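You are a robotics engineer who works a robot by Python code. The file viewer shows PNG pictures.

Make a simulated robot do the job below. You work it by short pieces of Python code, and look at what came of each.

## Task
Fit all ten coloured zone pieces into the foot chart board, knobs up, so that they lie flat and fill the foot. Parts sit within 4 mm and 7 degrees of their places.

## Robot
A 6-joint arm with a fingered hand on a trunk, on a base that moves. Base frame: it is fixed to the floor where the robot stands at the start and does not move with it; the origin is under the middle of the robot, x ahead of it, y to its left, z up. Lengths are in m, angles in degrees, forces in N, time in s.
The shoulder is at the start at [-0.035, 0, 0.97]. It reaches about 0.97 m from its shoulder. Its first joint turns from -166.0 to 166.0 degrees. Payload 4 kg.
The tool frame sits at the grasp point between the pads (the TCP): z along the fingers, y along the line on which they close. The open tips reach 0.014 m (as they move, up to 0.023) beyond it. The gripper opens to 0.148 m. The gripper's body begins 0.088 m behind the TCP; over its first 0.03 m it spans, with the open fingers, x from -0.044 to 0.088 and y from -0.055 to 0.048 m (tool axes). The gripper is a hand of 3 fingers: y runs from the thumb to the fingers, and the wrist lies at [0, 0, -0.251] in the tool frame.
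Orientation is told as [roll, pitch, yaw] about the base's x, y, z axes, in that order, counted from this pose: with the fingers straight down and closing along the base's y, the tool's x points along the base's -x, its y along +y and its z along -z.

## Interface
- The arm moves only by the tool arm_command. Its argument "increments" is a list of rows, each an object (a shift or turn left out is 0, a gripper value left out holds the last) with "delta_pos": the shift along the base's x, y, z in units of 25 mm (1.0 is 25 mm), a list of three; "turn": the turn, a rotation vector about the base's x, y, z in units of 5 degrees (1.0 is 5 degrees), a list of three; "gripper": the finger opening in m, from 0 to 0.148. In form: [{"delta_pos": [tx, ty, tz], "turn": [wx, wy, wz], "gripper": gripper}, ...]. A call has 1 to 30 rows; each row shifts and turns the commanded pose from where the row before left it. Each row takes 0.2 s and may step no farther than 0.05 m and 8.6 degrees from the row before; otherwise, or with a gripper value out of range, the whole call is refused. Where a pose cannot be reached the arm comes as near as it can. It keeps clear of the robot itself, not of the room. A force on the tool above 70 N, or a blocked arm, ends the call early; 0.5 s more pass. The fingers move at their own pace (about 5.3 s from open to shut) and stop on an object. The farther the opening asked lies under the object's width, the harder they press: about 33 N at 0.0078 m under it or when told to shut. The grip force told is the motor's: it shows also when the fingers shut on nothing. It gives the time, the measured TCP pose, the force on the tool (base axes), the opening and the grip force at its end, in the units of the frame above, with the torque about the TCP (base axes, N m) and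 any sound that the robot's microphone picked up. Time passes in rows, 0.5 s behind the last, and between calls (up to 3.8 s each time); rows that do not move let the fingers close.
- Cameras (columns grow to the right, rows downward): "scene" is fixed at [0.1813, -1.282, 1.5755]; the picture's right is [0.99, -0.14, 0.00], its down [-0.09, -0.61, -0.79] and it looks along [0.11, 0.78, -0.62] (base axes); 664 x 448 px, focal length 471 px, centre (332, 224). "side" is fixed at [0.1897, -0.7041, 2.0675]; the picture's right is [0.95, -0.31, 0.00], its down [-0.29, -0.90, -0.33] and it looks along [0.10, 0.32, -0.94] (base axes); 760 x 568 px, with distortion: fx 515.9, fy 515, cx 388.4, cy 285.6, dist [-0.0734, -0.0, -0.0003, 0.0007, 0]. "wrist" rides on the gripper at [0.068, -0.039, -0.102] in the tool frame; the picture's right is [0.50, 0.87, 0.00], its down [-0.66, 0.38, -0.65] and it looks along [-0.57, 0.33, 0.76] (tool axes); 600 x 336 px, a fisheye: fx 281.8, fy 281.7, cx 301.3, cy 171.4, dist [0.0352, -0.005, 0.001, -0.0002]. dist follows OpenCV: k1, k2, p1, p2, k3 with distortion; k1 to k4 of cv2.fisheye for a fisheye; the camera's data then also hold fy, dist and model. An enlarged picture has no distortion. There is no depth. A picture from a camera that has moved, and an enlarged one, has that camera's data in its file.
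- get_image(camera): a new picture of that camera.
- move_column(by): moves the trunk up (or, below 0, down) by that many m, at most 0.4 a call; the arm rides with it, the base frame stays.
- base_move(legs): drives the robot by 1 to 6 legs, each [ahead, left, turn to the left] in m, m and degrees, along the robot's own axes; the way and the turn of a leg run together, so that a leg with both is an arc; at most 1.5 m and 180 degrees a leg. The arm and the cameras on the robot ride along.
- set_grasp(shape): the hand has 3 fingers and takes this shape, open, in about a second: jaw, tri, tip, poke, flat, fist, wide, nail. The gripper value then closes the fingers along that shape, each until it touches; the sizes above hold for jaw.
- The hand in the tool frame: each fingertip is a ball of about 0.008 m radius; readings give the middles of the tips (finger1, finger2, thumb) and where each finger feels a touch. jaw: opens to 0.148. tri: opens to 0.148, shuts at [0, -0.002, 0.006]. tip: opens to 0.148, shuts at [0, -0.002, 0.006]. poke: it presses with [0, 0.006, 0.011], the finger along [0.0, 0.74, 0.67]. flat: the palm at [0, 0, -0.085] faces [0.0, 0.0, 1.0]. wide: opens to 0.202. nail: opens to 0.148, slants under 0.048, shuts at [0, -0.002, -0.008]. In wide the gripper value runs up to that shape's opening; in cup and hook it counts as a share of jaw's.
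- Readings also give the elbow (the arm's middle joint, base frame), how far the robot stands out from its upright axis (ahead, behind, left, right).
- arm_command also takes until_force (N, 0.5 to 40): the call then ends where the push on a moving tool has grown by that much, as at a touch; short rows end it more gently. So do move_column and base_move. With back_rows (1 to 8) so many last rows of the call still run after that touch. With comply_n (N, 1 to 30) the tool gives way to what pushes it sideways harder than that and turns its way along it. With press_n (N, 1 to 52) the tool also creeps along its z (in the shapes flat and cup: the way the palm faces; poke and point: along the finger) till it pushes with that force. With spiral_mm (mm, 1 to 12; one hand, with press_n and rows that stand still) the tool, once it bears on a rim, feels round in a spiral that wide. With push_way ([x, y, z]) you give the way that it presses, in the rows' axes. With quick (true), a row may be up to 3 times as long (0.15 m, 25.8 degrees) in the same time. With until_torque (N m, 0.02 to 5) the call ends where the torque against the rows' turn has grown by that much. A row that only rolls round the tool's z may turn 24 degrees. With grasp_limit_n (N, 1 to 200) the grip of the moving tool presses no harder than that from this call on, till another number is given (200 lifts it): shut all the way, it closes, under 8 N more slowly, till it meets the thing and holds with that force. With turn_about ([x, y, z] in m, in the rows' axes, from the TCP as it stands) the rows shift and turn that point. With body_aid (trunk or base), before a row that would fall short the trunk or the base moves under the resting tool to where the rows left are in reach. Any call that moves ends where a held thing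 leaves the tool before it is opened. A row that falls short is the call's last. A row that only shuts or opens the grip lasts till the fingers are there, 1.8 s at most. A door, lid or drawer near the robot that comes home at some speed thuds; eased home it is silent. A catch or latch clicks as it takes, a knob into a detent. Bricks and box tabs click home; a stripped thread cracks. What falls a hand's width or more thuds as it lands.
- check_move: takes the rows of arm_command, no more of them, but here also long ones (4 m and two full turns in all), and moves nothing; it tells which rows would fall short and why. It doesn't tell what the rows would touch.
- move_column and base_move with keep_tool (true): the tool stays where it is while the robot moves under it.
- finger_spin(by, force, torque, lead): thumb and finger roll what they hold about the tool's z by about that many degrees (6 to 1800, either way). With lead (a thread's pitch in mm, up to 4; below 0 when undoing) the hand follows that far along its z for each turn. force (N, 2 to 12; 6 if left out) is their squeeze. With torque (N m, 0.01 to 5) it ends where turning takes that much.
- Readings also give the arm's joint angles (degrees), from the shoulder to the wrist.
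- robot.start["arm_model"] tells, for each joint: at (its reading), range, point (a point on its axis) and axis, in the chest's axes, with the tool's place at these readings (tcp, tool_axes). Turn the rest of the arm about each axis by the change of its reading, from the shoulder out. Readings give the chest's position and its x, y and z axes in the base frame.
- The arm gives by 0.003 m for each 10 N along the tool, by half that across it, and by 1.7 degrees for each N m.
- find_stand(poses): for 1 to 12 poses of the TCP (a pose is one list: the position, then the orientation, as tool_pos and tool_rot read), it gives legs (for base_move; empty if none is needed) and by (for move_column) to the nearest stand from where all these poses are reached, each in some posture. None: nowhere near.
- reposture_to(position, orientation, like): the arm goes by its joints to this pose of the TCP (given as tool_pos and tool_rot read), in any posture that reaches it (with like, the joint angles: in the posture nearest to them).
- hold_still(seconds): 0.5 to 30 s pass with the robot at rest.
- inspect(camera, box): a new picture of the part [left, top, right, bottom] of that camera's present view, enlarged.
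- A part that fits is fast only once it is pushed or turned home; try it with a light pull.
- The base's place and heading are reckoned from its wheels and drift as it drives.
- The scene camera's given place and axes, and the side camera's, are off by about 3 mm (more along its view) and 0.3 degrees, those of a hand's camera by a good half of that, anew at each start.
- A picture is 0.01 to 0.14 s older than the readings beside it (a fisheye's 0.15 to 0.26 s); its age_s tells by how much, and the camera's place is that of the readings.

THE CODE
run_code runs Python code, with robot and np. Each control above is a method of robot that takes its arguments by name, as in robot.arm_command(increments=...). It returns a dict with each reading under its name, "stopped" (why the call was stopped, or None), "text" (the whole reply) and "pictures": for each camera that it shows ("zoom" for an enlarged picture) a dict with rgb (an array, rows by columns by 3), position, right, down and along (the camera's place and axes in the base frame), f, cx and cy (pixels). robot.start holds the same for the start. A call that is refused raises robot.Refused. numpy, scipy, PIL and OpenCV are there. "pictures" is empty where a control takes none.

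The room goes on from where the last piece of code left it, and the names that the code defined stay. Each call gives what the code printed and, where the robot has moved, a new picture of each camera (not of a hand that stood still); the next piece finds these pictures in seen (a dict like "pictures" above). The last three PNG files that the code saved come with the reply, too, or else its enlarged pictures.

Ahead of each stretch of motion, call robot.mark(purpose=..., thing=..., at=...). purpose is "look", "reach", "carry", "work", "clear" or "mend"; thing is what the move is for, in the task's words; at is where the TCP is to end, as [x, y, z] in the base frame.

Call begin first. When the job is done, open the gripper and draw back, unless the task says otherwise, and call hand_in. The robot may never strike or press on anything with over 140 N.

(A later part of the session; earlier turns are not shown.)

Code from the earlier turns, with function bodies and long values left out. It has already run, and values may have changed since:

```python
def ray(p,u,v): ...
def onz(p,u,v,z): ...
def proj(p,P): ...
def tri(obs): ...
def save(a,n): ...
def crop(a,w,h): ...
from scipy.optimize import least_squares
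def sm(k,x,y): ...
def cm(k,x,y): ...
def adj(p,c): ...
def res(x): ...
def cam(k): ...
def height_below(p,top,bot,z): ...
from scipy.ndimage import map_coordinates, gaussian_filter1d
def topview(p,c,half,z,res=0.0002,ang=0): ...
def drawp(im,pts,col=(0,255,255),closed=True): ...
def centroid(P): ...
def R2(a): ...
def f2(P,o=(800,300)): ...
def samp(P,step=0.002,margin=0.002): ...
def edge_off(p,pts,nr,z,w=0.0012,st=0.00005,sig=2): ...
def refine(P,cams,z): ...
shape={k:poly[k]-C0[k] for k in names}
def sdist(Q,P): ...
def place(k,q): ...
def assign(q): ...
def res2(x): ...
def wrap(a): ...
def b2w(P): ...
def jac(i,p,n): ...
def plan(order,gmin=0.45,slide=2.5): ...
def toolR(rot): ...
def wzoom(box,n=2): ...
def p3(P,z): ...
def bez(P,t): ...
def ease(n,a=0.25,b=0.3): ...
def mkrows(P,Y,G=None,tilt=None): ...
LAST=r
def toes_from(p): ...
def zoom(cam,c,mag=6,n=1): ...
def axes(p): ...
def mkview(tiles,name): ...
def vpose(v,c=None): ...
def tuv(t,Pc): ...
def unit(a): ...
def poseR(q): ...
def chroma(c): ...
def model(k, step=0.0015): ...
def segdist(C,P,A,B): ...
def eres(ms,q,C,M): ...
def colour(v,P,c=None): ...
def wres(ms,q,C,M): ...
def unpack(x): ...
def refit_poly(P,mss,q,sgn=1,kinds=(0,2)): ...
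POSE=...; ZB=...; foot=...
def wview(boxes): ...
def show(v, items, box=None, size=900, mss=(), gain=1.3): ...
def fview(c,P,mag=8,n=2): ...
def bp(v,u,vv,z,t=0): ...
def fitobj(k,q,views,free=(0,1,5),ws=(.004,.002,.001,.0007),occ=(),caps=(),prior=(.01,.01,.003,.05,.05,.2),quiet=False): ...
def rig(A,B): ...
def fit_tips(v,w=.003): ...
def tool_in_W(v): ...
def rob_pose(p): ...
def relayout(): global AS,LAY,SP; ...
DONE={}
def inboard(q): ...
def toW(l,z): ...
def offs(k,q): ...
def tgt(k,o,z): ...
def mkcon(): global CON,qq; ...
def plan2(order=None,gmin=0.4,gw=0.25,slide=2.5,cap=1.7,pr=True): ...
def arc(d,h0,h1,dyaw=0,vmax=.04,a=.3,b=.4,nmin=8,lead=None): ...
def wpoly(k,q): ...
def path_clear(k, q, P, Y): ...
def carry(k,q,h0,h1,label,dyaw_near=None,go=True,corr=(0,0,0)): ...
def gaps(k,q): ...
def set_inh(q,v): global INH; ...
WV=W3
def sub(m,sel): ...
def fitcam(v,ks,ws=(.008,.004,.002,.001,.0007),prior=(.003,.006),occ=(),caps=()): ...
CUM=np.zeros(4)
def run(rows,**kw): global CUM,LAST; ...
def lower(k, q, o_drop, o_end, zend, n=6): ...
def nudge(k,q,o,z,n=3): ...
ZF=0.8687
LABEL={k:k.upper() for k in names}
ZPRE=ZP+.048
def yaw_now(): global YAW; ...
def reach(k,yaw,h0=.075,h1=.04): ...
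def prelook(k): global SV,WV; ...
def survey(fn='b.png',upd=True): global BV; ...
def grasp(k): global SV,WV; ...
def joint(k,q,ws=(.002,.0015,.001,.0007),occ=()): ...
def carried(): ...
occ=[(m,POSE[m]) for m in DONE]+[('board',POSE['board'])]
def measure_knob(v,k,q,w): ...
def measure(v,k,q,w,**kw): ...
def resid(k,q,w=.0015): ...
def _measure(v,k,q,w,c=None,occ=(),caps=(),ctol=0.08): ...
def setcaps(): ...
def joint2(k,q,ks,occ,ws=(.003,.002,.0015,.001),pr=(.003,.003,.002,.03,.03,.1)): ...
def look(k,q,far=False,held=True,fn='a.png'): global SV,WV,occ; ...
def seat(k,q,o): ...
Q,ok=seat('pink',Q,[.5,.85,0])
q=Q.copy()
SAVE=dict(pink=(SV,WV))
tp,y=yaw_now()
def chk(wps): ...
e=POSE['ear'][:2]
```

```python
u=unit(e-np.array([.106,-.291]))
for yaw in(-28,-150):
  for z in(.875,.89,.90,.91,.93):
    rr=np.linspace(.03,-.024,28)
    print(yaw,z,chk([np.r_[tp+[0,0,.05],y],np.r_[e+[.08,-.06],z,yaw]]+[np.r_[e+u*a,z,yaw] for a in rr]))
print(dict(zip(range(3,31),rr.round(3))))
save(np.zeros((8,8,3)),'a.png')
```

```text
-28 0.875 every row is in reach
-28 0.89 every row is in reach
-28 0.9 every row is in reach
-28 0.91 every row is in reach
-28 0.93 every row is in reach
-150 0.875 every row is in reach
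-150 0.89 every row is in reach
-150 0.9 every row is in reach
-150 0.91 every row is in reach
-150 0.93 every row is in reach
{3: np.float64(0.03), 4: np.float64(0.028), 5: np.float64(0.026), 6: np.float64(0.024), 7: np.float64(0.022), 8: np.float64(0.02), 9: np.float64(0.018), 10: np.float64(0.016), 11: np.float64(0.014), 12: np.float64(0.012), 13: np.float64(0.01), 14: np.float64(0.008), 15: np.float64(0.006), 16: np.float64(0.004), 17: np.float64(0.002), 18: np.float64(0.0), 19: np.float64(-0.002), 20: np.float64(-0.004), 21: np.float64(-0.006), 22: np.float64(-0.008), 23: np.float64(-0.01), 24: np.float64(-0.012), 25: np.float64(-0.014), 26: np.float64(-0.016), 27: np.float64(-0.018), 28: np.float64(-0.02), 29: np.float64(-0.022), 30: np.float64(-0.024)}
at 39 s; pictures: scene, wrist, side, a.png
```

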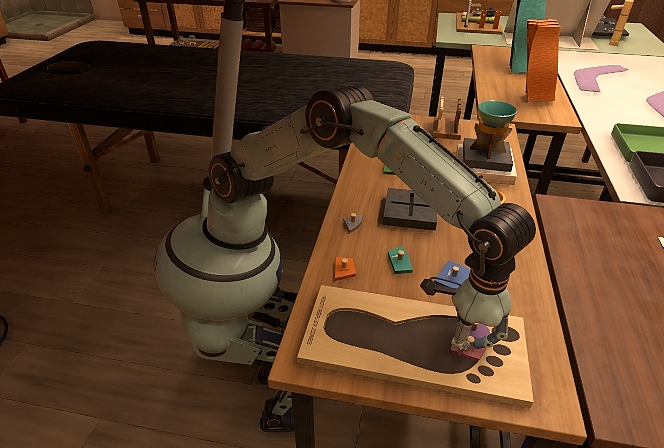

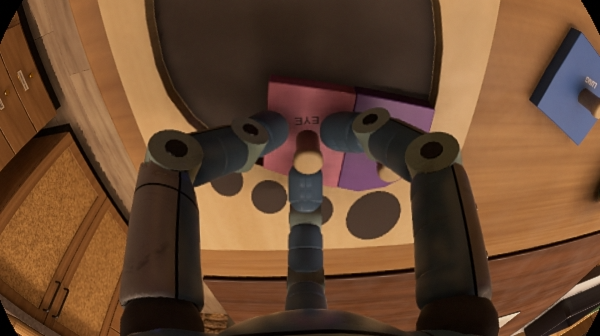

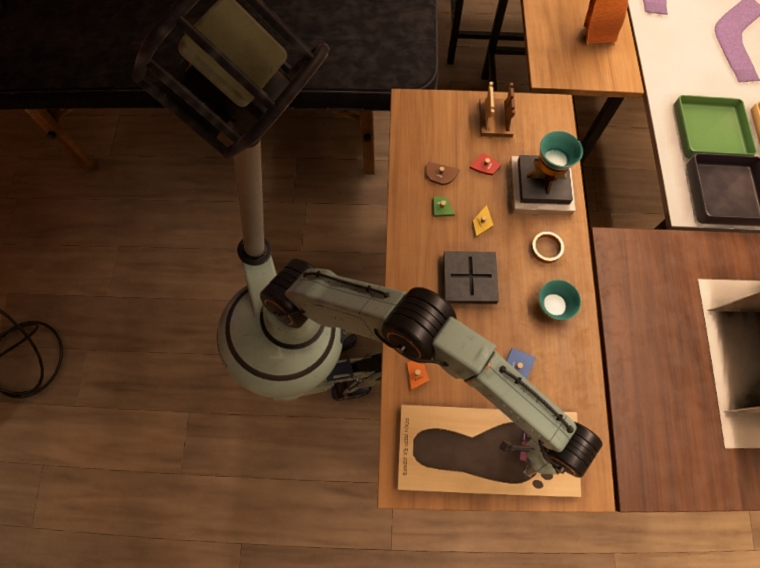

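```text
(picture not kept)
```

```python
def reach(k,yaw,h0=.075,h1=.03,opts=((.04,.3,.35),(.04,.25,.55),(.035,.22,.65),(.03,.2,.7))):
    q,_=fitobj(k,POSE[k],[fview('scene',POSE[k][:3],n=1),fview('side',POSE[k][:3],n=1)],ws=(.002,.001));print('  shift since start',((q-POSE[k])[:2]*1000).round(2))
    tp,y=yaw_now();d=np.r_[POSE[k][:2],ZPRE]-tp
    for vm,a,b in opts:
        P,Y=arc(d,h0,h1,yaw-y,vmax=vm,a=a,b=b)
        rows=mkrows(P,Y,[.028 if p[2]>.03 or i>6 else None for i,p in enumerate(P[:-1])]);ck=robot.check_move(increments=rows)['text']
        if ck.startswith('every'): break
    else: print('NOT RUN',ck);return False
    print('reach',d,round(yaw-y,1),len(P)-1,'first rows',(P[1:7]*1000).round(0).tolist())
    robot.mark(purpose='reach',thing=LABEL[k]+' zone piece',at=[float(a) for a in LAST['tool_pos']+d-[0,0,.03]])
    run(rows);return True
if reach('ear',-28,h0=.07,h1=.01): prelook('ear');survey()
```

```text
ear [ 0.3676 -0.3694  0.857 ] [0.   0.   0.08] n [104, 5] mad [0.06, 0.64] sd [0.11 0.13 0.  ] [0.   0.   0.35]
  shift since start [ 0.12 -0.08]
NOT RUN would fall short: row 23, 24, 25, 26, 27 (row 23: the arm would meet the robot's body; short by 0.008 m and 0.0 degrees; another posture of the arm reaches the last pose; with body_aid the robot looks for a place from which the rows are in reach)
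fingertips at the last pose, as now bent (base frame): [[0.356, -0.36, 0.902], [0.374, -0.369, 0.902], [0.356, -0.379, 0.901]]
at 39 s; pictures: scene, wrist, side, 389_zoom.png, 390_zoom.png
```

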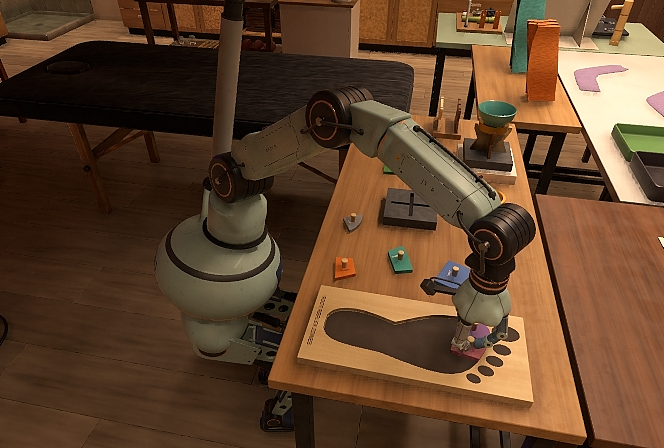

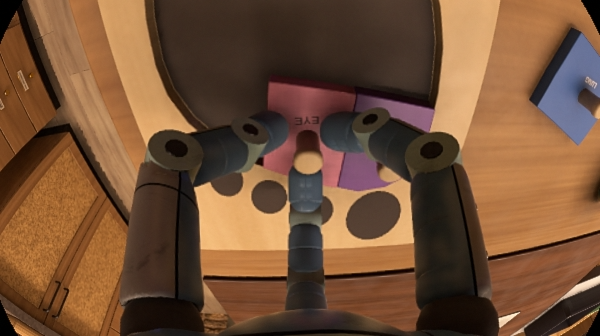

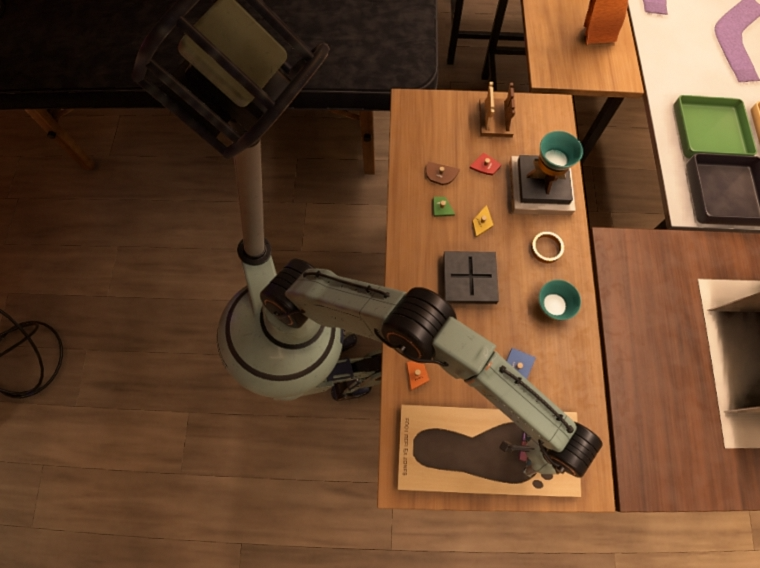

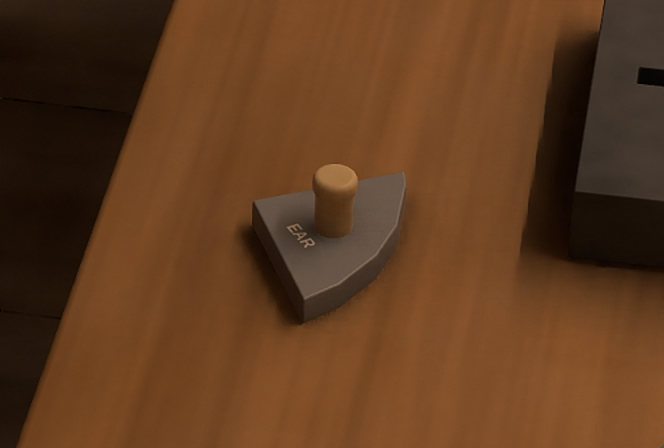

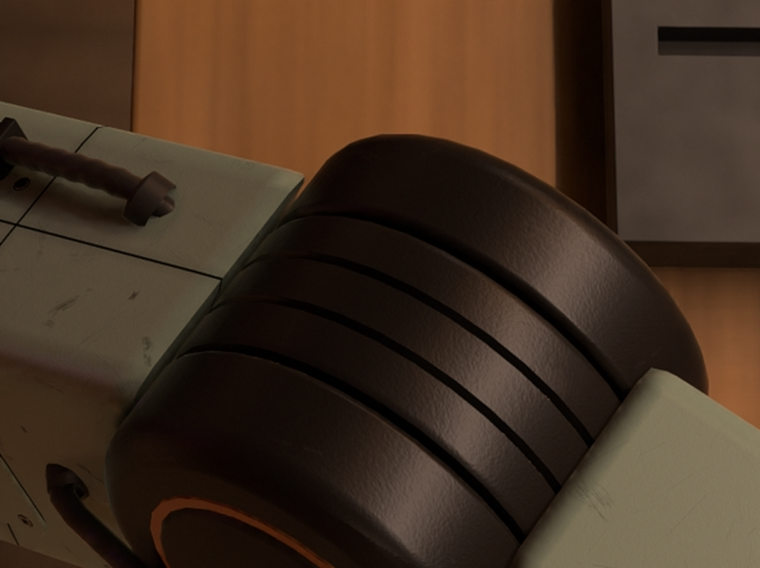

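```python
for yaw in(-28,-150):
  for z in(.875,.885,.895,.905,.915,.93):
    rr=np.arange(.048,-.04,-.008)
    t=chk([np.r_[tp+[0,0,.05],y],np.r_[e+[.1,-.06],z,yaw]]+[np.r_[e+u*a,z,yaw] for a in rr]);print(yaw,z,t[:130])
print(dict(zip(range(3,31),rr.round(3).tolist())))
for dx,dy in((0,-.03),(0,-.06),(.01,-.03),(.02,-.06),(0,.03)):
    zs=np.arange(.875,.96,.008)
    print(dx,dy,chk([np.r_[tp+[0,0,.05],y],np.r_[e+[.1,-.06],.875,-28]]+[np.r_[e+[dx,dy],z,-28] for z in zs])[:60])
print(0,0,chk([np.r_[tp+[0,0,.05],y],np.r_[e+[.1,-.06],.875,-28]]+[np.r_[e,z,-28] for z in zs])[:60],dict(zip(range(3,31),zs.round(3).tolist())))
save(np.zeros((8,8,3)),'a.png')
```

```text
-28 0.875 every row is in reach
-28 0.885 every row is in reach
-28 0.895 every row is in reach
-28 0.905 every row is in reach
-28 0.915 every row is in reach
-28 0.93 every row is in reach
-150 0.875 every row is in reach
-150 0.885 every row is in reach
-150 0.895 every row is in reach
-150 0.905 every row is in reach
-150 0.915 every row is in reach
-150 0.93 every row is in reach
{3: 0.048, 4: 0.04, 5: 0.032, 6: 0.024, 7: 0.016, 8: 0.008, 9: 0.0, 10: -0.008, 11: -0.016, 12: -0.024, 13: -0.032}
0 -0.03 would fall short: row 7, 8, 9, 10, 11, 12, 13 (row 7: the ar
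0 -0.06 would fall short: row 11, 12, 13 (row 11: the arm would meet
0.01 -0.03 would fall short: row 9, 10, 11, 12, 13 (row 9: the arm woul
0.02 -0.06 every row is in reach
0 0.03 every row is in reach
0 0 every row is in reach {3: 0.875, 4: 0.883, 5: 0.891, 6: 0.899, 7: 0.907, 8: 0.915, 9: 0.923, 10: 0.931, 11: 0.939, 12: 0.947, 13: 0.955}
at 39 s; pictures: scene, wrist, side, a.png
```

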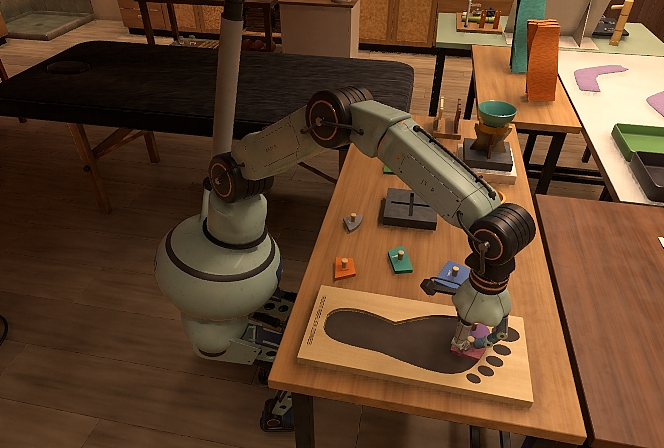

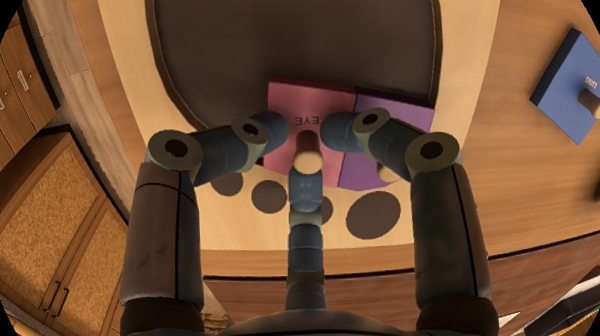

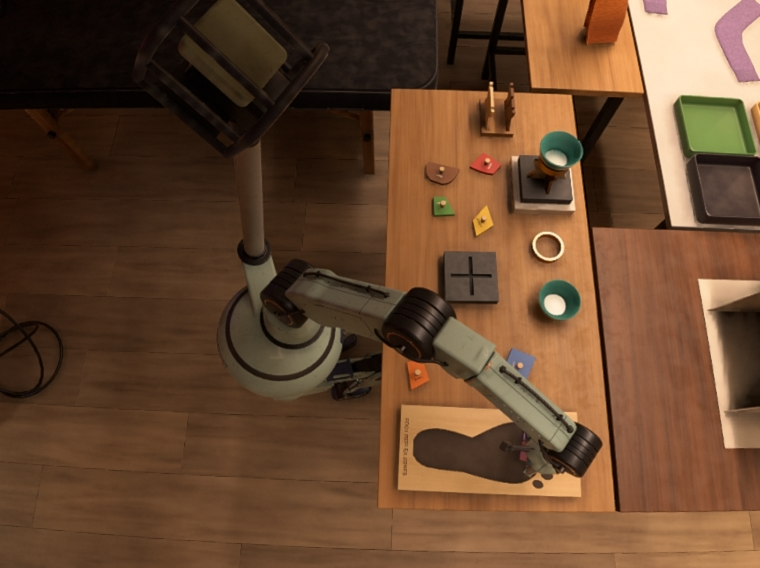

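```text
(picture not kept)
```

```python
for k in('bowel','bladder','heart','heel'):
    print(k,chk([np.r_[tp+[0,0,.05],y],np.r_[POSE[k][:2]+([.1,-.08] if k[0]=='b' else [0,0]),.875,-90]]+[np.r_[POSE[k][:2],z,-90] for z in zs])[:100])
BOW=[np.zeros(3),np.zeros(3)]
def arc(d,h0,h1,dyaw=0,vmax=.04,a=.3,b=.4,nmin=8):
    d=np.asarray(d,float);u=np.array([0,0,1.]);t=np.linspace(0,1,400)
    cp=[0*d,u*h0*.6,u*h0,u*h0+d*[.25,.25,0]+BOW[0],d+u*h1-d*[.25,.25,0]+BOW[1],d+u*h1,d+u*h1*.6,d]
    B=np.array([bez(cp,x) for x in t]);hp=np.r_[0,np.cumsum(np.linalg.norm(np.diff(B[:,:2],axis=0),axis=1))];hp/=hp[-1]
    dl=np.hypot(np.linalg.norm(np.diff(B,axis=0)*[1,1,1.3],axis=1)/vmax,np.diff(hp)*abs(dyaw)/10.5);L=np.r_[0,np.cumsum(dl)]
    while True:
        for n in range(min(30,max(nmin,int(L[-1]/(1-a/2-b/2)))),31):
            s=np.r_[0,ease(n,a,b)]*L[-1];P=np.array([np.interp(s,L,B[:,i]) for i in range(3)]).T;Y=np.interp(s,L,hp)*dyaw
            if np.abs(np.diff(Y)).max()<8.5 and np.linalg.norm(np.diff(P,axis=0),axis=1).max()<.049: return P,Y
        a*=.9;b*=.9;assert a>.02
BOW=[np.zeros(3),np.array([.11,.04,0])]
ok=reach('ear',-28,h0=.07,h1=.012,opts=((.04,.3,.4),))
BOW=[np.zeros(3),np.zeros(3)]
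if ok: prelook('ear');survey()
```

```text
bowel every row is in reach
bladder every row is in reach
heart every row is in reach
heel every row is in reach
ear [ 0.3676 -0.3694  0.857 ] [0.   0.   0.07] n [104, 6] mad [0.06, 0.63] sd [0.11 0.13 0.  ] [0.   0.   0.37]
  shift since start [ 0.11 -0.09]
reach [-0.1396  0.4107  0.0199] 25.1 19 first rows [[-0.0, 0.0, 3.0], [-0.0, 0.0, 11.0], [-1.0, 3.0, 24.0], [-3.0, 16.0, 40.0], [-8.0, 44.0, 49.0], [-13.0, 82.0, 53.0]]
t: 43.0 | tool_pos: [0.3629, -0.3675, 0.9031] | tool_rot: [-0.1, -0.3, -28.6] | wrist_force: [0.0, -0.4, 1.0] | moment: [0.04, 0.02, 0.05] | gripper_width: 0.0277 | grasp_force: 0.1 | joint angles: [19.8, -20.0, 0.0, 138.3, 5.1, 50.4, -83.8] | chest position: [0.0704, -0.2904, 0.9755]
ear [ 0.3677 -0.3694  0.857 ] [0.   0.   0.06] n [82] mad [0.07] sd [0.14 0.18 0.  ] [0.   0.   0.38]
  shift [ 0.16 -0.06]
cam wrist [ 4.25 -2.7   2.32] [-0.13  0.15  0.17] n 733 mad 0.095
  tool-knob [ 0.23  1.87 46.92] -28.38
board shift [-0.    0.05] -0.009 [703, 759]
  head offset [-0.15  0.46 -0.59] was [-0.4   0.49 -0.28] n [84, 35] z 0.52 tilt [-0.3  0.5]
  pink offset [ 1.04  1.49 -0.17] was [0.45 0.69 0.21] n [32, 61] z 0.17 tilt [-0.2  0.4]
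at 43 s; pictures: scene, wrist, side, a.png, b.png
```

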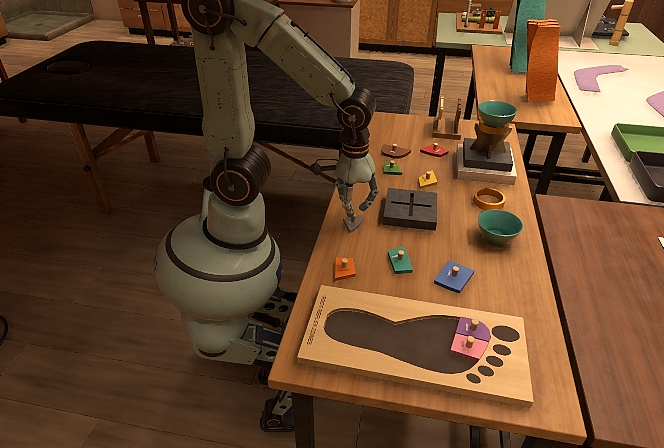

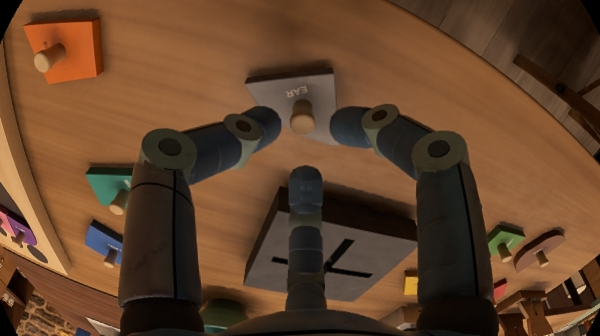

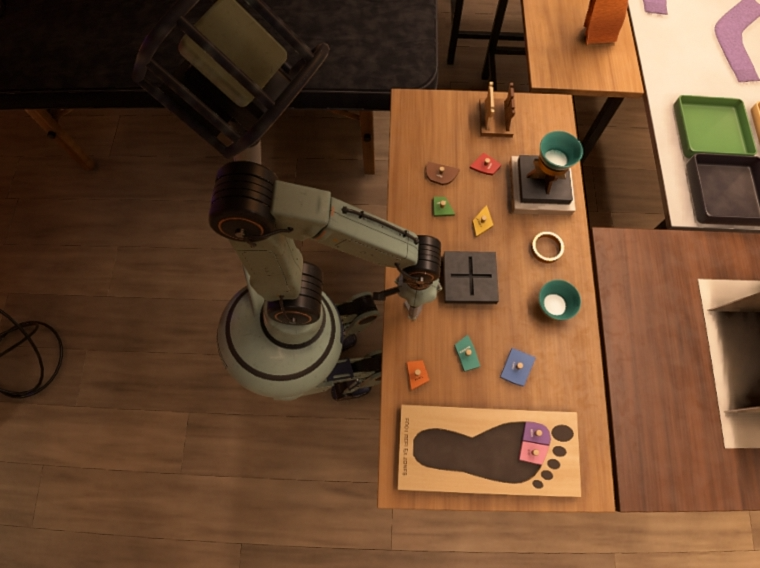

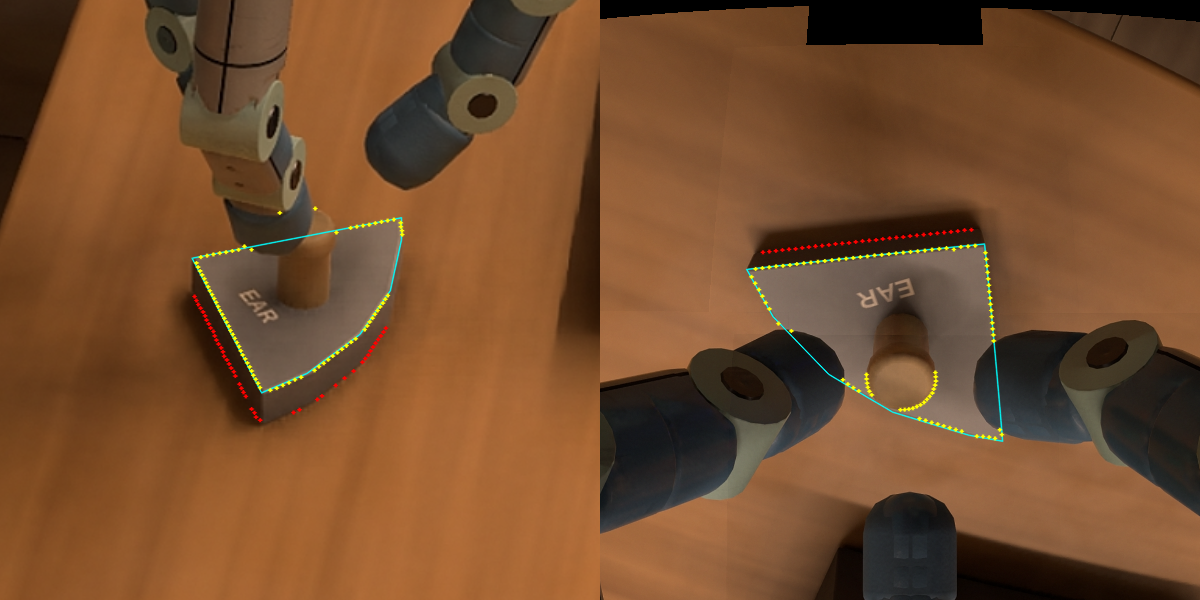

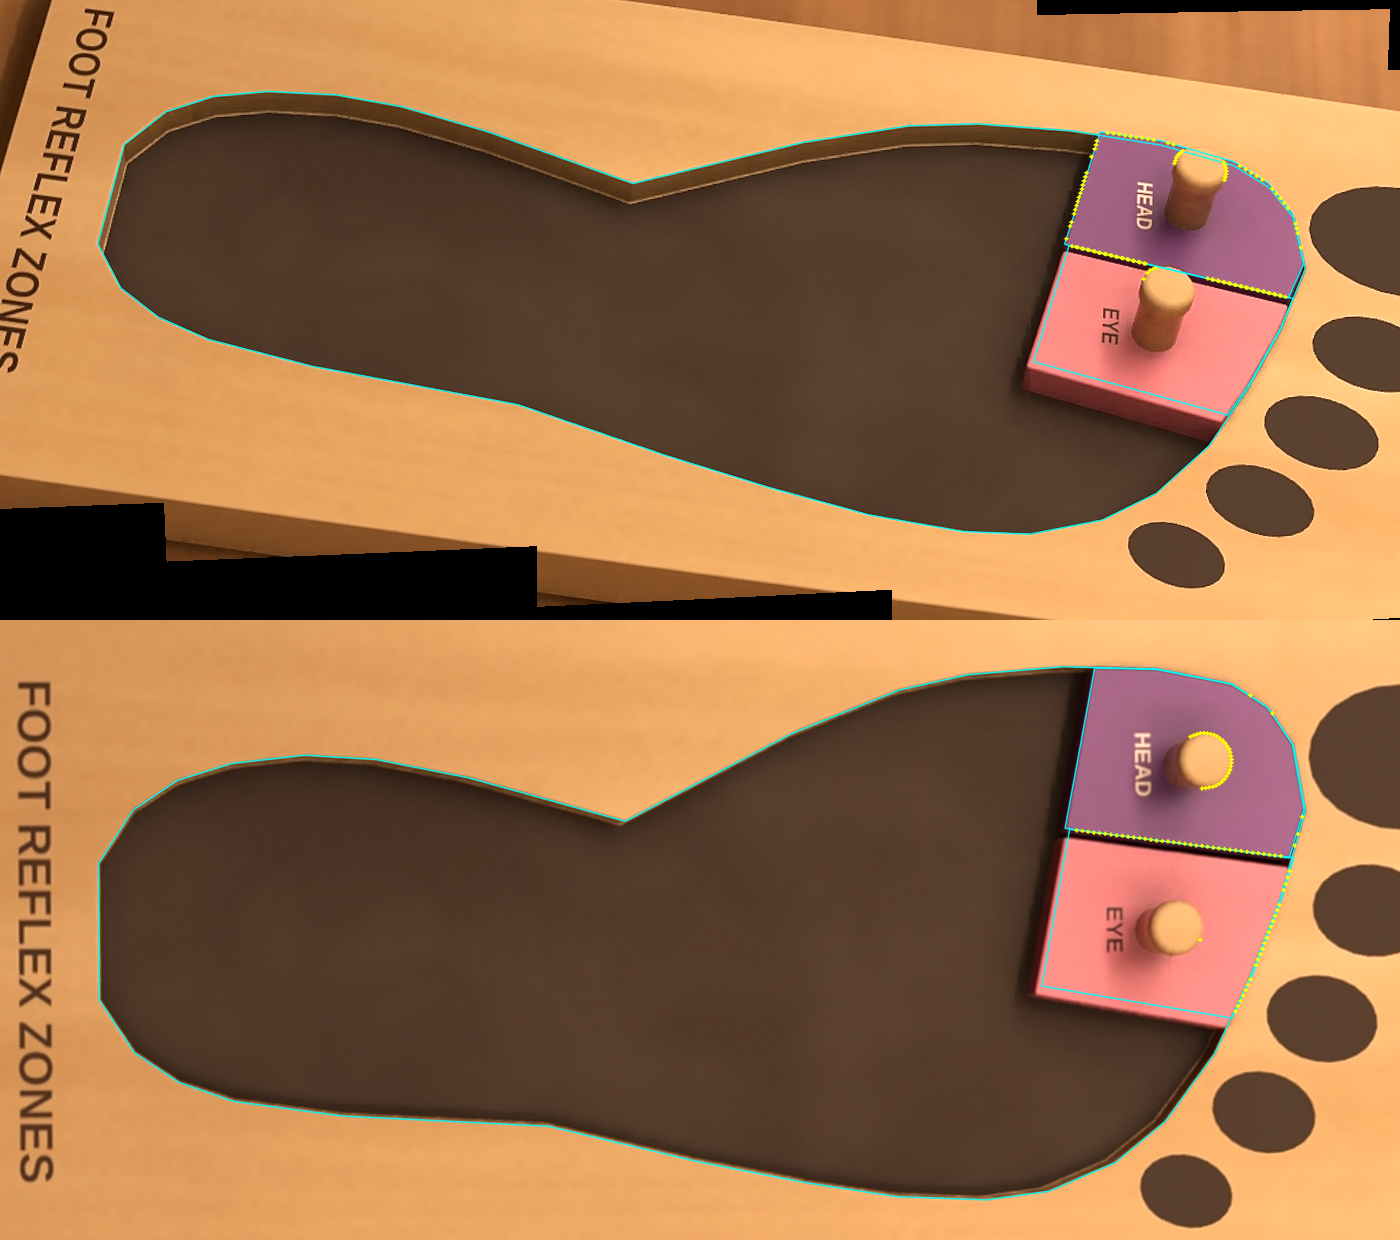

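```python
print(SAVE['pink'][1]['r']['text']);print(LAST['fingertips'])
def survey(fn='b.png',upd=True,new=True):
    global BV
    pts=[toW(np.array([u,0,0]),ZB)[:3] for u in(-.14,-.045,.05,.14)]
    if new: BV=[fview('scene',pts,mag=5.5,n=2),fview('side',pts,mag=6,n=2)]
    occ=[(m,POSE[m]) for m in DONE]
    b,mb=fitobj('board',POSE['board'],BV,ws=(.002,.001,.0007),occ=occ,quiet=True);print('board shift',((b-POSE['board'])[:2]*1000).round(2),np.degrees(b-POSE['board'])[5].round(3),[len(m['K']) for m in mb])
    occ.append(('board',POSE['board']));ms=[]
    for k in DONE:
        q=POSE[k].copy()
        for v in BV: v.setdefault('col',{})[k]=colour(v,p3(q[:2]+samp(shape[k])[0]@R2(q[5]).T*.8,ZF))
        for w in(.003,.002,.001):
            m=[topedge(v,k,q,w,occ) for v in BV];cm_=[vpose(v) for v in BV]
            def f(x,free):
                p=q.copy();p[free]=x;return np.concatenate([eres(a,p,*c)/.15 for a,c in zip(m,cm_)])
            so=least_squares(f,q[[0,1,5]],args=([0,1,5],),x_scale=[1e-3,1e-3,.02],loss='soft_l1',f_scale=2);q[[0,1,5]]=so.x
        q6=least_squares(f,q,args=(list(range(6)),),x_scale=[1e-3]*3+[.02]*3,loss='soft_l1',f_scale=2).x;ms+=m
        print(' ',k,'offset',offs(k,q).round(2),'was',offs(k,POSE[k]).round(2),'n',[len(x['K']) for x in m],'res',round(np.median(so.fun)*.15,2),round(np.std(so.fun)*.15,2),'z',round((q6[2]-ZF)*1000,2),'tilt',np.degrees(q6[3:5]).round(1))
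        if upd and sum(len(x['K']) for x in m)>80: POSE[k]=q
    save(np.vstack([crop(show(v,[(k,POSE[k]) for k in DONE]+[('board',POSE['board'])],box=p3(b2w(foot),ZB),size=1400,gain=1.1),1400,620) for v in BV]),fn)
def topedge(v,k,q,w,occ):
    # walk outward over the top face till its colour ends
    C,M=vpose(v);a,n,_=samp(shape[k],.0015,.003);Pl,Nl=p3(a,0),p3(n,0);R=poseR(q);P=Pl@R.T+q[:3];N=Nl@R.T
    ok=np.ones(len(P),bool)
    for kk,qo in occ:
        if kk!='board':
            for o in(0,-w-.001): ok&=segdist(C,P+N*o,qo[:3]+[0,0,.002],qo[:3]+[0,0,.017])>0.009
    st=.00005;s=np.arange(-w-.0015,w+.001,st);out=[]
    for i in np.where(ok)[0]:
        Pc=(P[i]+np.outer(s,N[i])-C)@M;best=None
        for t in v['tiles']:
            uv=tuv(t,Pc);H,W=t['rgb'].shape[:2];mg=min(uv.min(),W-uv[:,0].max(),H-uv[:,1].max())
            if mg>3 and(best is None or mg>best[0]): best=(mg,t,uv)
        if best is None: continue
        _,t,uv=best;pr=gaussian_filter1d(np.stack([map_coordinates(t['rgb'][...,c],[uv[:,1],uv[:,0]],order=1) for c in range(3)],-1),2,axis=0)
        ref=pr[:10].mean(0)
        if np.linalg.norm(chroma(ref)-chroma(v['col'][k]))>.05: continue
        e=np.linalg.norm(pr-ref,axis=1);j=np.argmax(e>.3*np.linalg.norm(ref))
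        if j<14 or j>len(s)-12: continue
        g=np.gradient(e)[j-8:j+9];out.append((i,s[j-8+g.argmax()]))
    i=np.array([a for a,_ in out],int);ss=np.array([b for _,b in out])
    return dict(v=v,k=k,Pl=Pl[i],Nl=Nl[i],K=np.zeros(len(i),int),dc=unit((P[i]+N[i]*ss[:,None]-C)@M),s=ss,i=i)
POSE['pink']=tgt('pink',[0,0,0],ZF);survey(new=False);print(gaps('pink',POSE['pink']));PL=plan2()
```

```text
t: 38.8
tool_pos: [0.5017, -0.7783, 0.8831]
tool_rot: [0.1, 0.2, -53.4]
wrist_force: [0.3, -0.1, 0.3]
mean force: [-0.3, -0.32, 3.33]
moment: [-0.01, 0.0, 0.01]
gripper_width: 0.0212
grasp_force: 0.1
shape: tri
fingertips: [[0.0089, 0.0037, 0.0018], [-0.0106, 0.0051, 0.002], [-0.0007, -0.0127, 0.0037]]
touch: [[0.0032, 0.0016, 0.0018], [-0.0066, 0.0012, 0.0022], [0.0004, -0.0074, 0.0029]]
joint angles: [54.1, 37.9, 0.0, 63.0, 10.2, 72.5, -92.9]
elbow: [0.3067, -0.4993, 1.2046]
joints allow a turn about the tool's z of: [260.0, -80.0]
trunk travel left (down, up): [-0.12, 0.197]
robot x, y, heading: [0.1368, -0.2898, 0.2]
stands out: [0.421, 0.317, 0.361, 0.545]
chest position: [0.0706, -0.2905, 0.9755]
chest axes: [[0.9781, 0.0055, -0.2079], [-0.0056, 1.0, 0.0001], [0.2079, 0.0011, 0.9782]]
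[[0.0188, 0.0116, 0.0062], [-0.019, 0.0107, 0.0058], [-0.0004, -0.0213, 0.0062]]
board shift [-0.    0.05] -0.009 [703, 758]
  head offset [-0.05  0.58 -0.31] was [-0.15  0.46 -0.59] n [82, 101] res 0.1 0.2 z -0.03 tilt [ 0.1 -0.4]
  pink offset [-0.49 -0.8  -0.78] was [ 0.  0. -0.] n [99, 92] res 0.05 0.1 z -0.03 tilt [ 0.1 -0.1]
{'wall': 0.37, 'head': 2.29}
ear final [-0.69 -0.25 -0.  ] drop [-3.19 -0.13 -0.78] clear 1.08
heart final [ 0.53  0.37 -0.  ] drop [-1.14 -1.64 -0.  ] clear 1.7
lung final [ 0.24  0.58 -0.  ] drop [-0.45  0.58 -0.  ] clear 1.08
heel final [ 0.87 -0.45 -0.  ] drop [ 3.37 -0.03 -0.  ] clear 1.0
bowel final [ 0.09 -0.33 -0.  ] drop [ 1.22  1.06 -0.  ] clear 1.7
bladder final [ 0.09 -0.33 -0.  ] drop [ 0.73 -0.64 -0.  ] clear 1.0
kidney final [ 0.8  -0.53 -0.  ] drop [ 0.27  0.5  -0.  ] clear 1.13
stomach final [ 0.02 -0.67 -0.  ] drop [ 0.02 -0.67 -0.  ] clear 1.18
at 43 s; pictures: b.png
```

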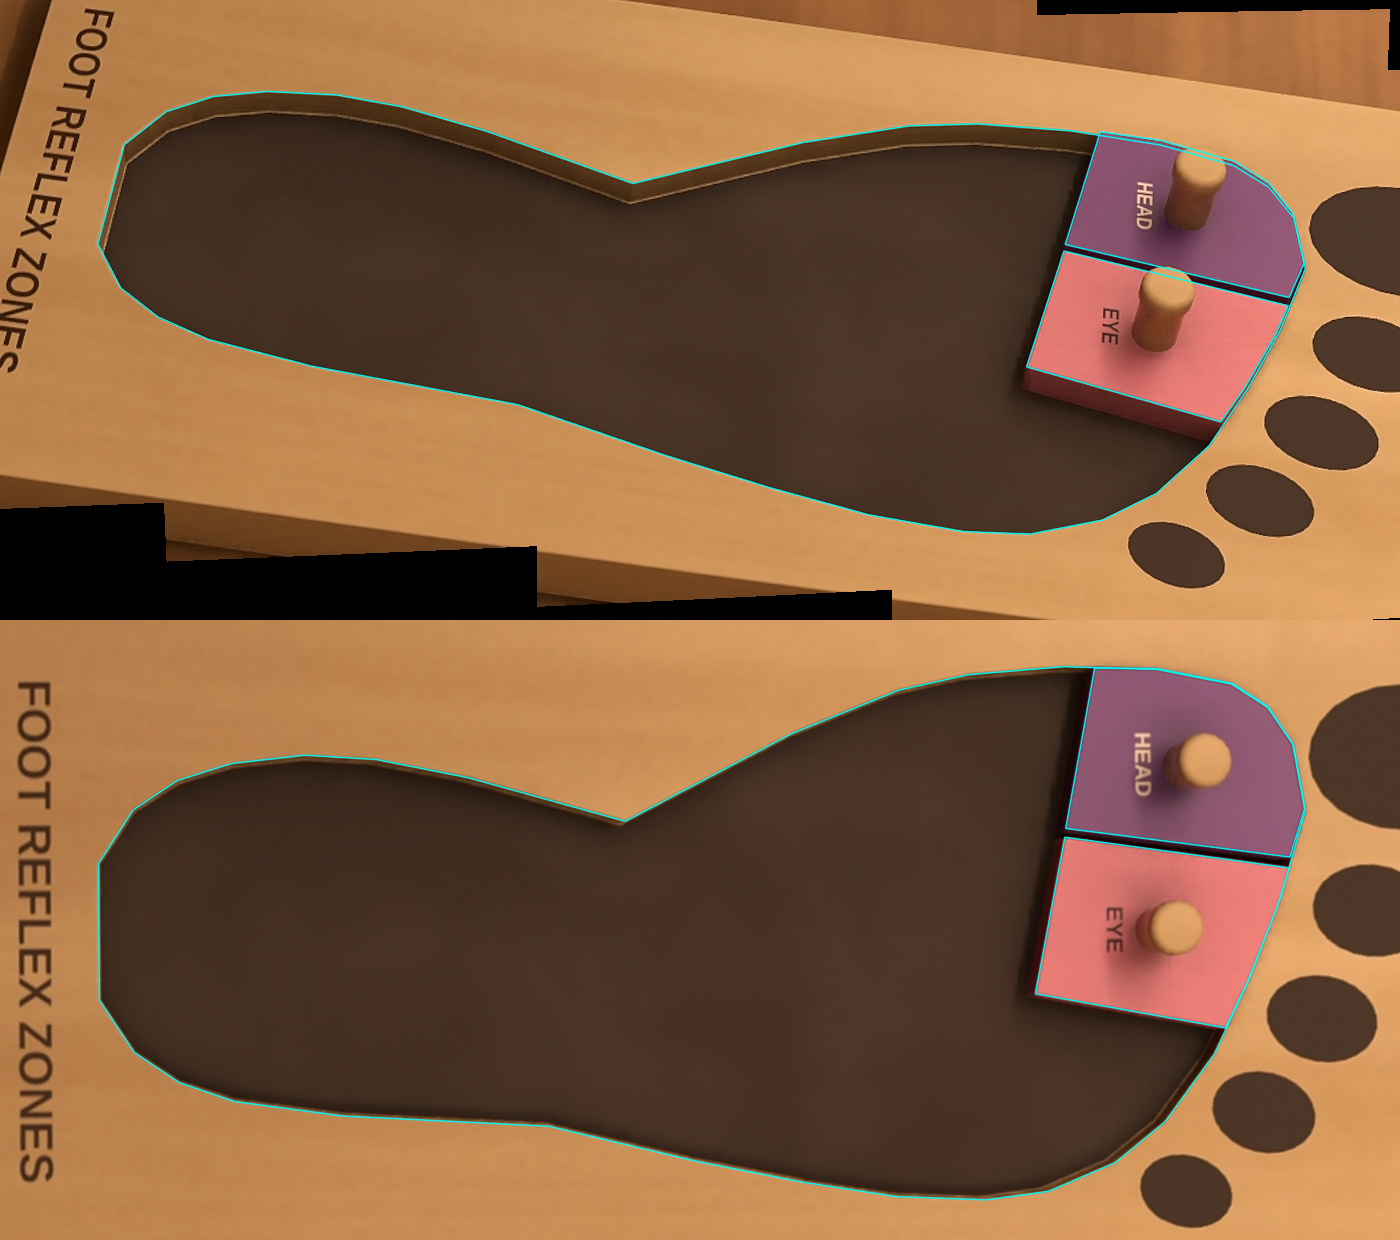

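```python
def run(rows,**kw):
    global LAST,CUM
    r=robot.arm_command(increments=rows,**kw);LAST=r
    keep=[l for l in r['text'].split('\n') if not l.startswith(('elbow','stands','chest','trunk','robot x','joints allow','shape','moment'))]
    print(' | '.join(keep));return r
QH=grasp('ear')
```

```text
t: 45.9 | tool_pos: [0.3614, -0.3696, 0.8749] | tool_rot: [-0.1, -0.3, -28.6] | wrist_force: [-0.1, -0.2, -1.1] | gripper_width: 0.0097 | grasp_force: 14.8 | fingertips: [[0.0089, 0.0043, 0.0053], [-0.0103, 0.0064, 0.0055], [-0.0003, -0.0105, 0.0043]] | touch: [[0.0046, 0.0031, 0.0053], [-0.0057, 0.0032, 0.0053], [0.0, -0.006, 0.0047]] | joint angles: [19.9, -16.6, 0.0, 140.9, 5.6, 44.4, -84.6]
  joint n [128, 123] mad 0.045 cam adj [-0.54 -0.07 -0.97]
  grasp moved it [ 0.26 -0.68  0.66] [0.03 0.27 1.34]
in hand [-0.94  0.43 16.37]
at 46 s; pictures: scene, wrist, side, b.png
```

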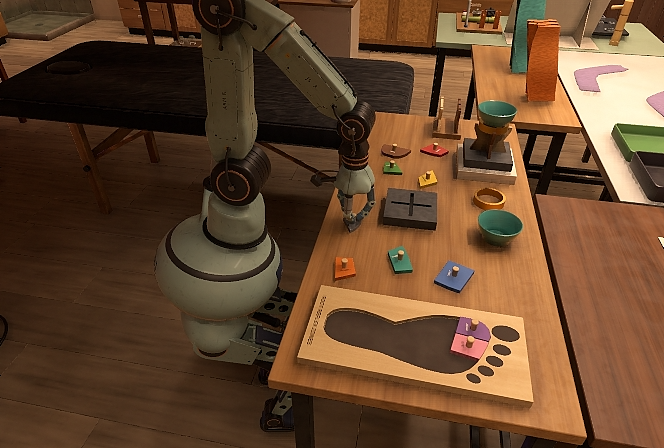

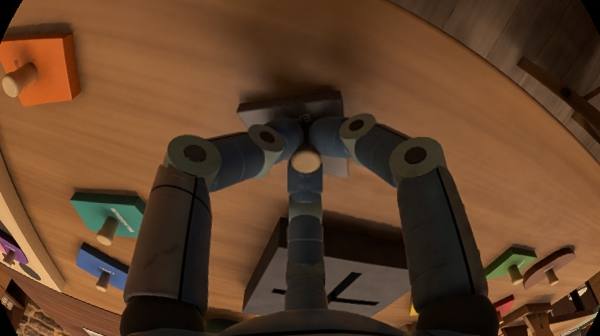

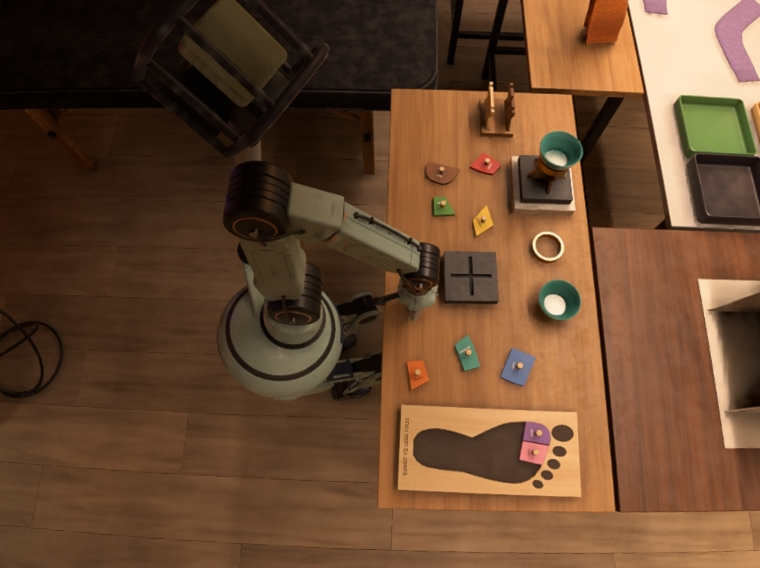

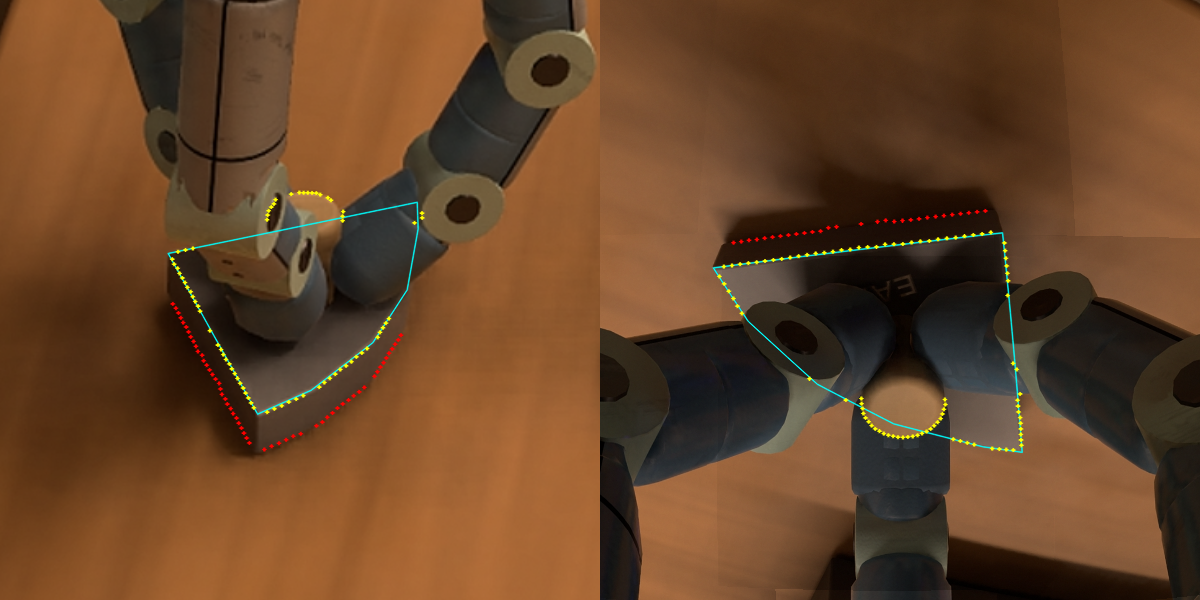

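```python
PL['ear']['drop']=np.array([-5.,0,-.7]);print(gaps('ear',tgt('ear',PL['ear']['drop'],ZF)))
BOW=[np.array([.13,.05,0]),np.array([-.02,0,0])]
T=carry('ear',QH,.075,.045,'EAR',corr=(0,.001,-.0005))
BOW=[np.zeros(3),np.zeros(3)]
if T is not None: Q=look('ear',T,far=True)
```

```text
{'wall': 1.51, 'pink': 1.19}
carry [ 0.1059 -0.4405  0.0244] -41.8 21 {'block': 19, 'bladder': 56, 'bladder knob': 37, 'board': 5, 'head': 37, 'pink': 4, 'pink knob': 7}
t: 50.5 | tool_pos: [0.4674, -0.81, 0.8984] | tool_rot: [0.2, 0.1, -70.1] | wrist_force: [-0.3, 0.1, -0.2] | gripper_width: 0.0101 | grasp_force: 15.4 | fingertips: [[0.0089, 0.0043, 0.0053], [-0.0103, 0.0064, 0.0055], [-0.0003, -0.0105, 0.0043]] | touch: [[0.0044, 0.0026, 0.0048], [-0.0053, 0.0033, 0.0052], [-0.0011, -0.0058, 0.0049]] | joint angles: [58.7, 39.0, 0.0, 59.9, 10.8, 75.2, -80.6]
cam wrist [ 3.24 -1.31  0.61] [0.1  0.11 0.07] n 250 mad 0.04
  ear [ 0.475  -0.813   0.8822] [  0.72  -0.94 -40.79] n [103, 116] p80 [0.27, 0.25] cam adj [-0.56 -0.4  -0.27] sd [0.16 0.14 0.16] [0.51 0.43 0.32]
  vs carried guess [ 0.12 -0.64 -0.81] [ 0.08 -0.88 -0.67] | vs aim [ 1.23 -1.5  -0.35] -0.29 | tool [  0.27   0.21 -69.75]
  OFFSET [-3.32 -0.97 -0.99] over floor 13.5 gaps {'wall': 0.49, 'pink': 1.86}
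in hand [-1.56  0.53 16.99]
at 50 s; pictures: scene, wrist, side, a.png
```

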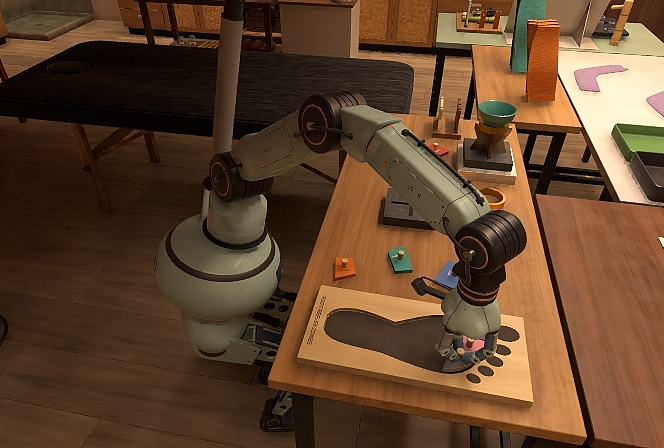

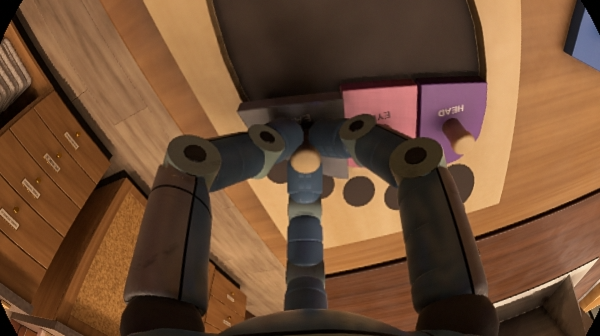

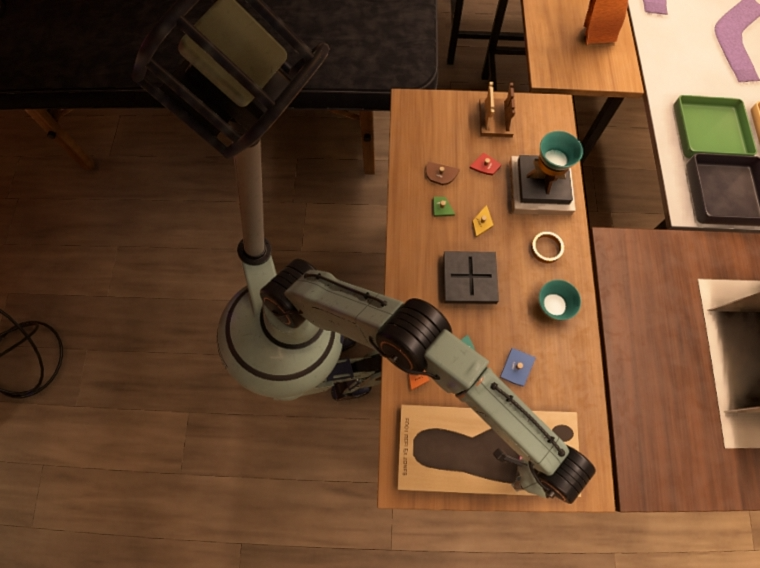

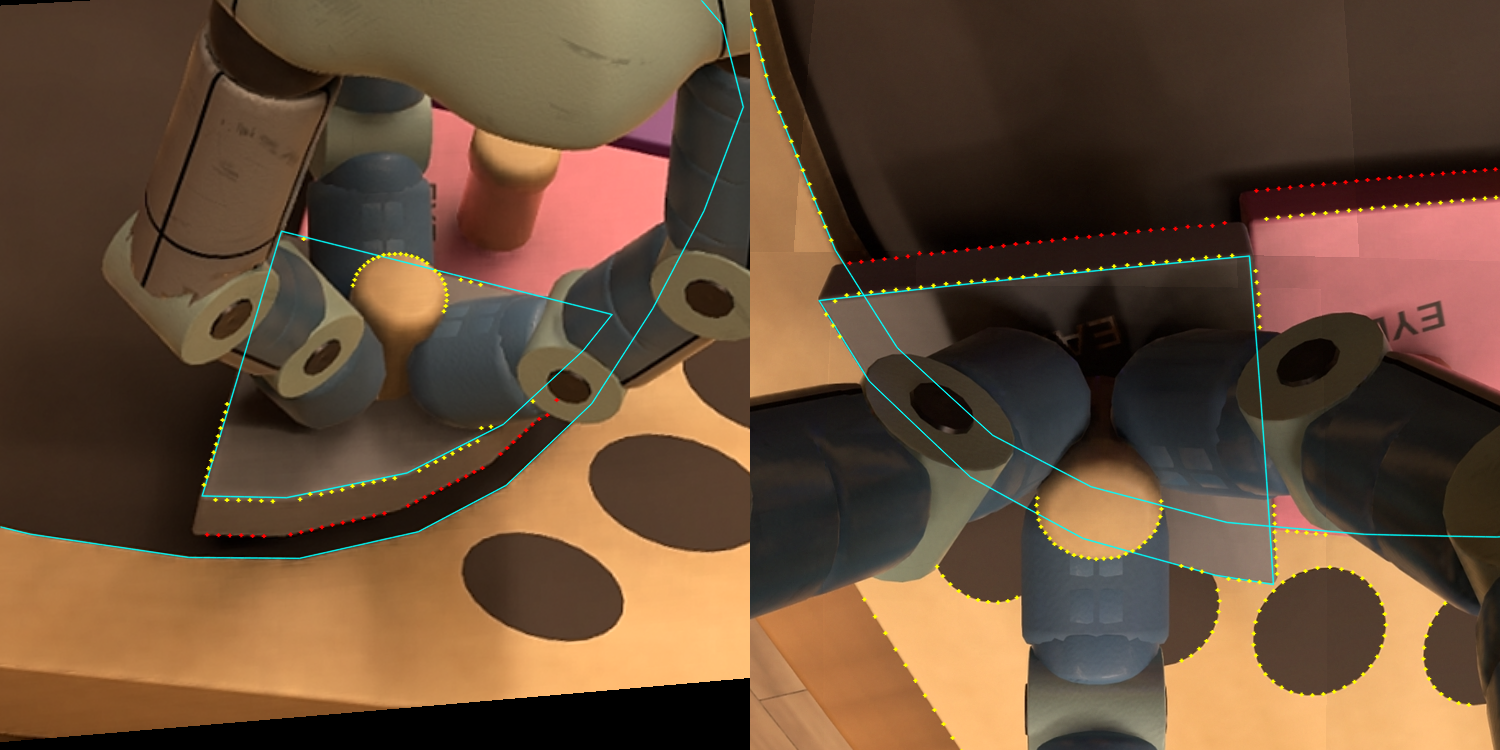

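```python
rows,T=lower('ear',Q,[-4.6,-.25,-.7],[-.8,-.15,-.3],ZF+.002,n=8)
run(rows,until_force=8);Q=look('ear',T)
```

```text
t: 52.3 | tool_pos: [0.4689, -0.8112, 0.8886] | tool_rot: [0.2, 0.1, -69.5] | wrist_force: [0.2, 0.4, 0.1] | gripper_width: 0.0101 | grasp_force: 14.4 | fingertips: [[0.0089, 0.0043, 0.0053], [-0.0107, 0.0048, 0.0053], [-0.0003, -0.0105, 0.0043]] | touch: [[0.0052, 0.003, 0.006], [-0.0062, 0.003, 0.005], [-0.0006, -0.0063, 0.0052]] | joint angles: [58.3, 39.6, 0.0, 60.5, 10.8, 73.9, -81.0]
cam wrist [ 2.67 -3.71  1.24] [0.02 0.17 0.15] n 263 mad 0.046
  ear [ 0.4764 -0.8129  0.871 ] [  1.02  -0.36 -40.04] n [72, 119] p80 [0.2, 0.11] cam adj [ 0.38 -0.1   0.12] sd [0.12 0.09 0.15] [0.38 0.3  0.21]
  vs carried guess [-0.08  0.62  1.09] [0.36 0.37 0.29] | vs aim [-1.23  0.22  0.33] 0.07 | tool [ -0.01   0.27 -69.27]
  OFFSET [-2.03 -0.38 -0.23] over floor 2.33 gaps {'wall': 0.71, 'pink': 0.78}
in hand [-0.85  0.51 15.89]
at 52 s; pictures: scene, wrist, side, a.png
```

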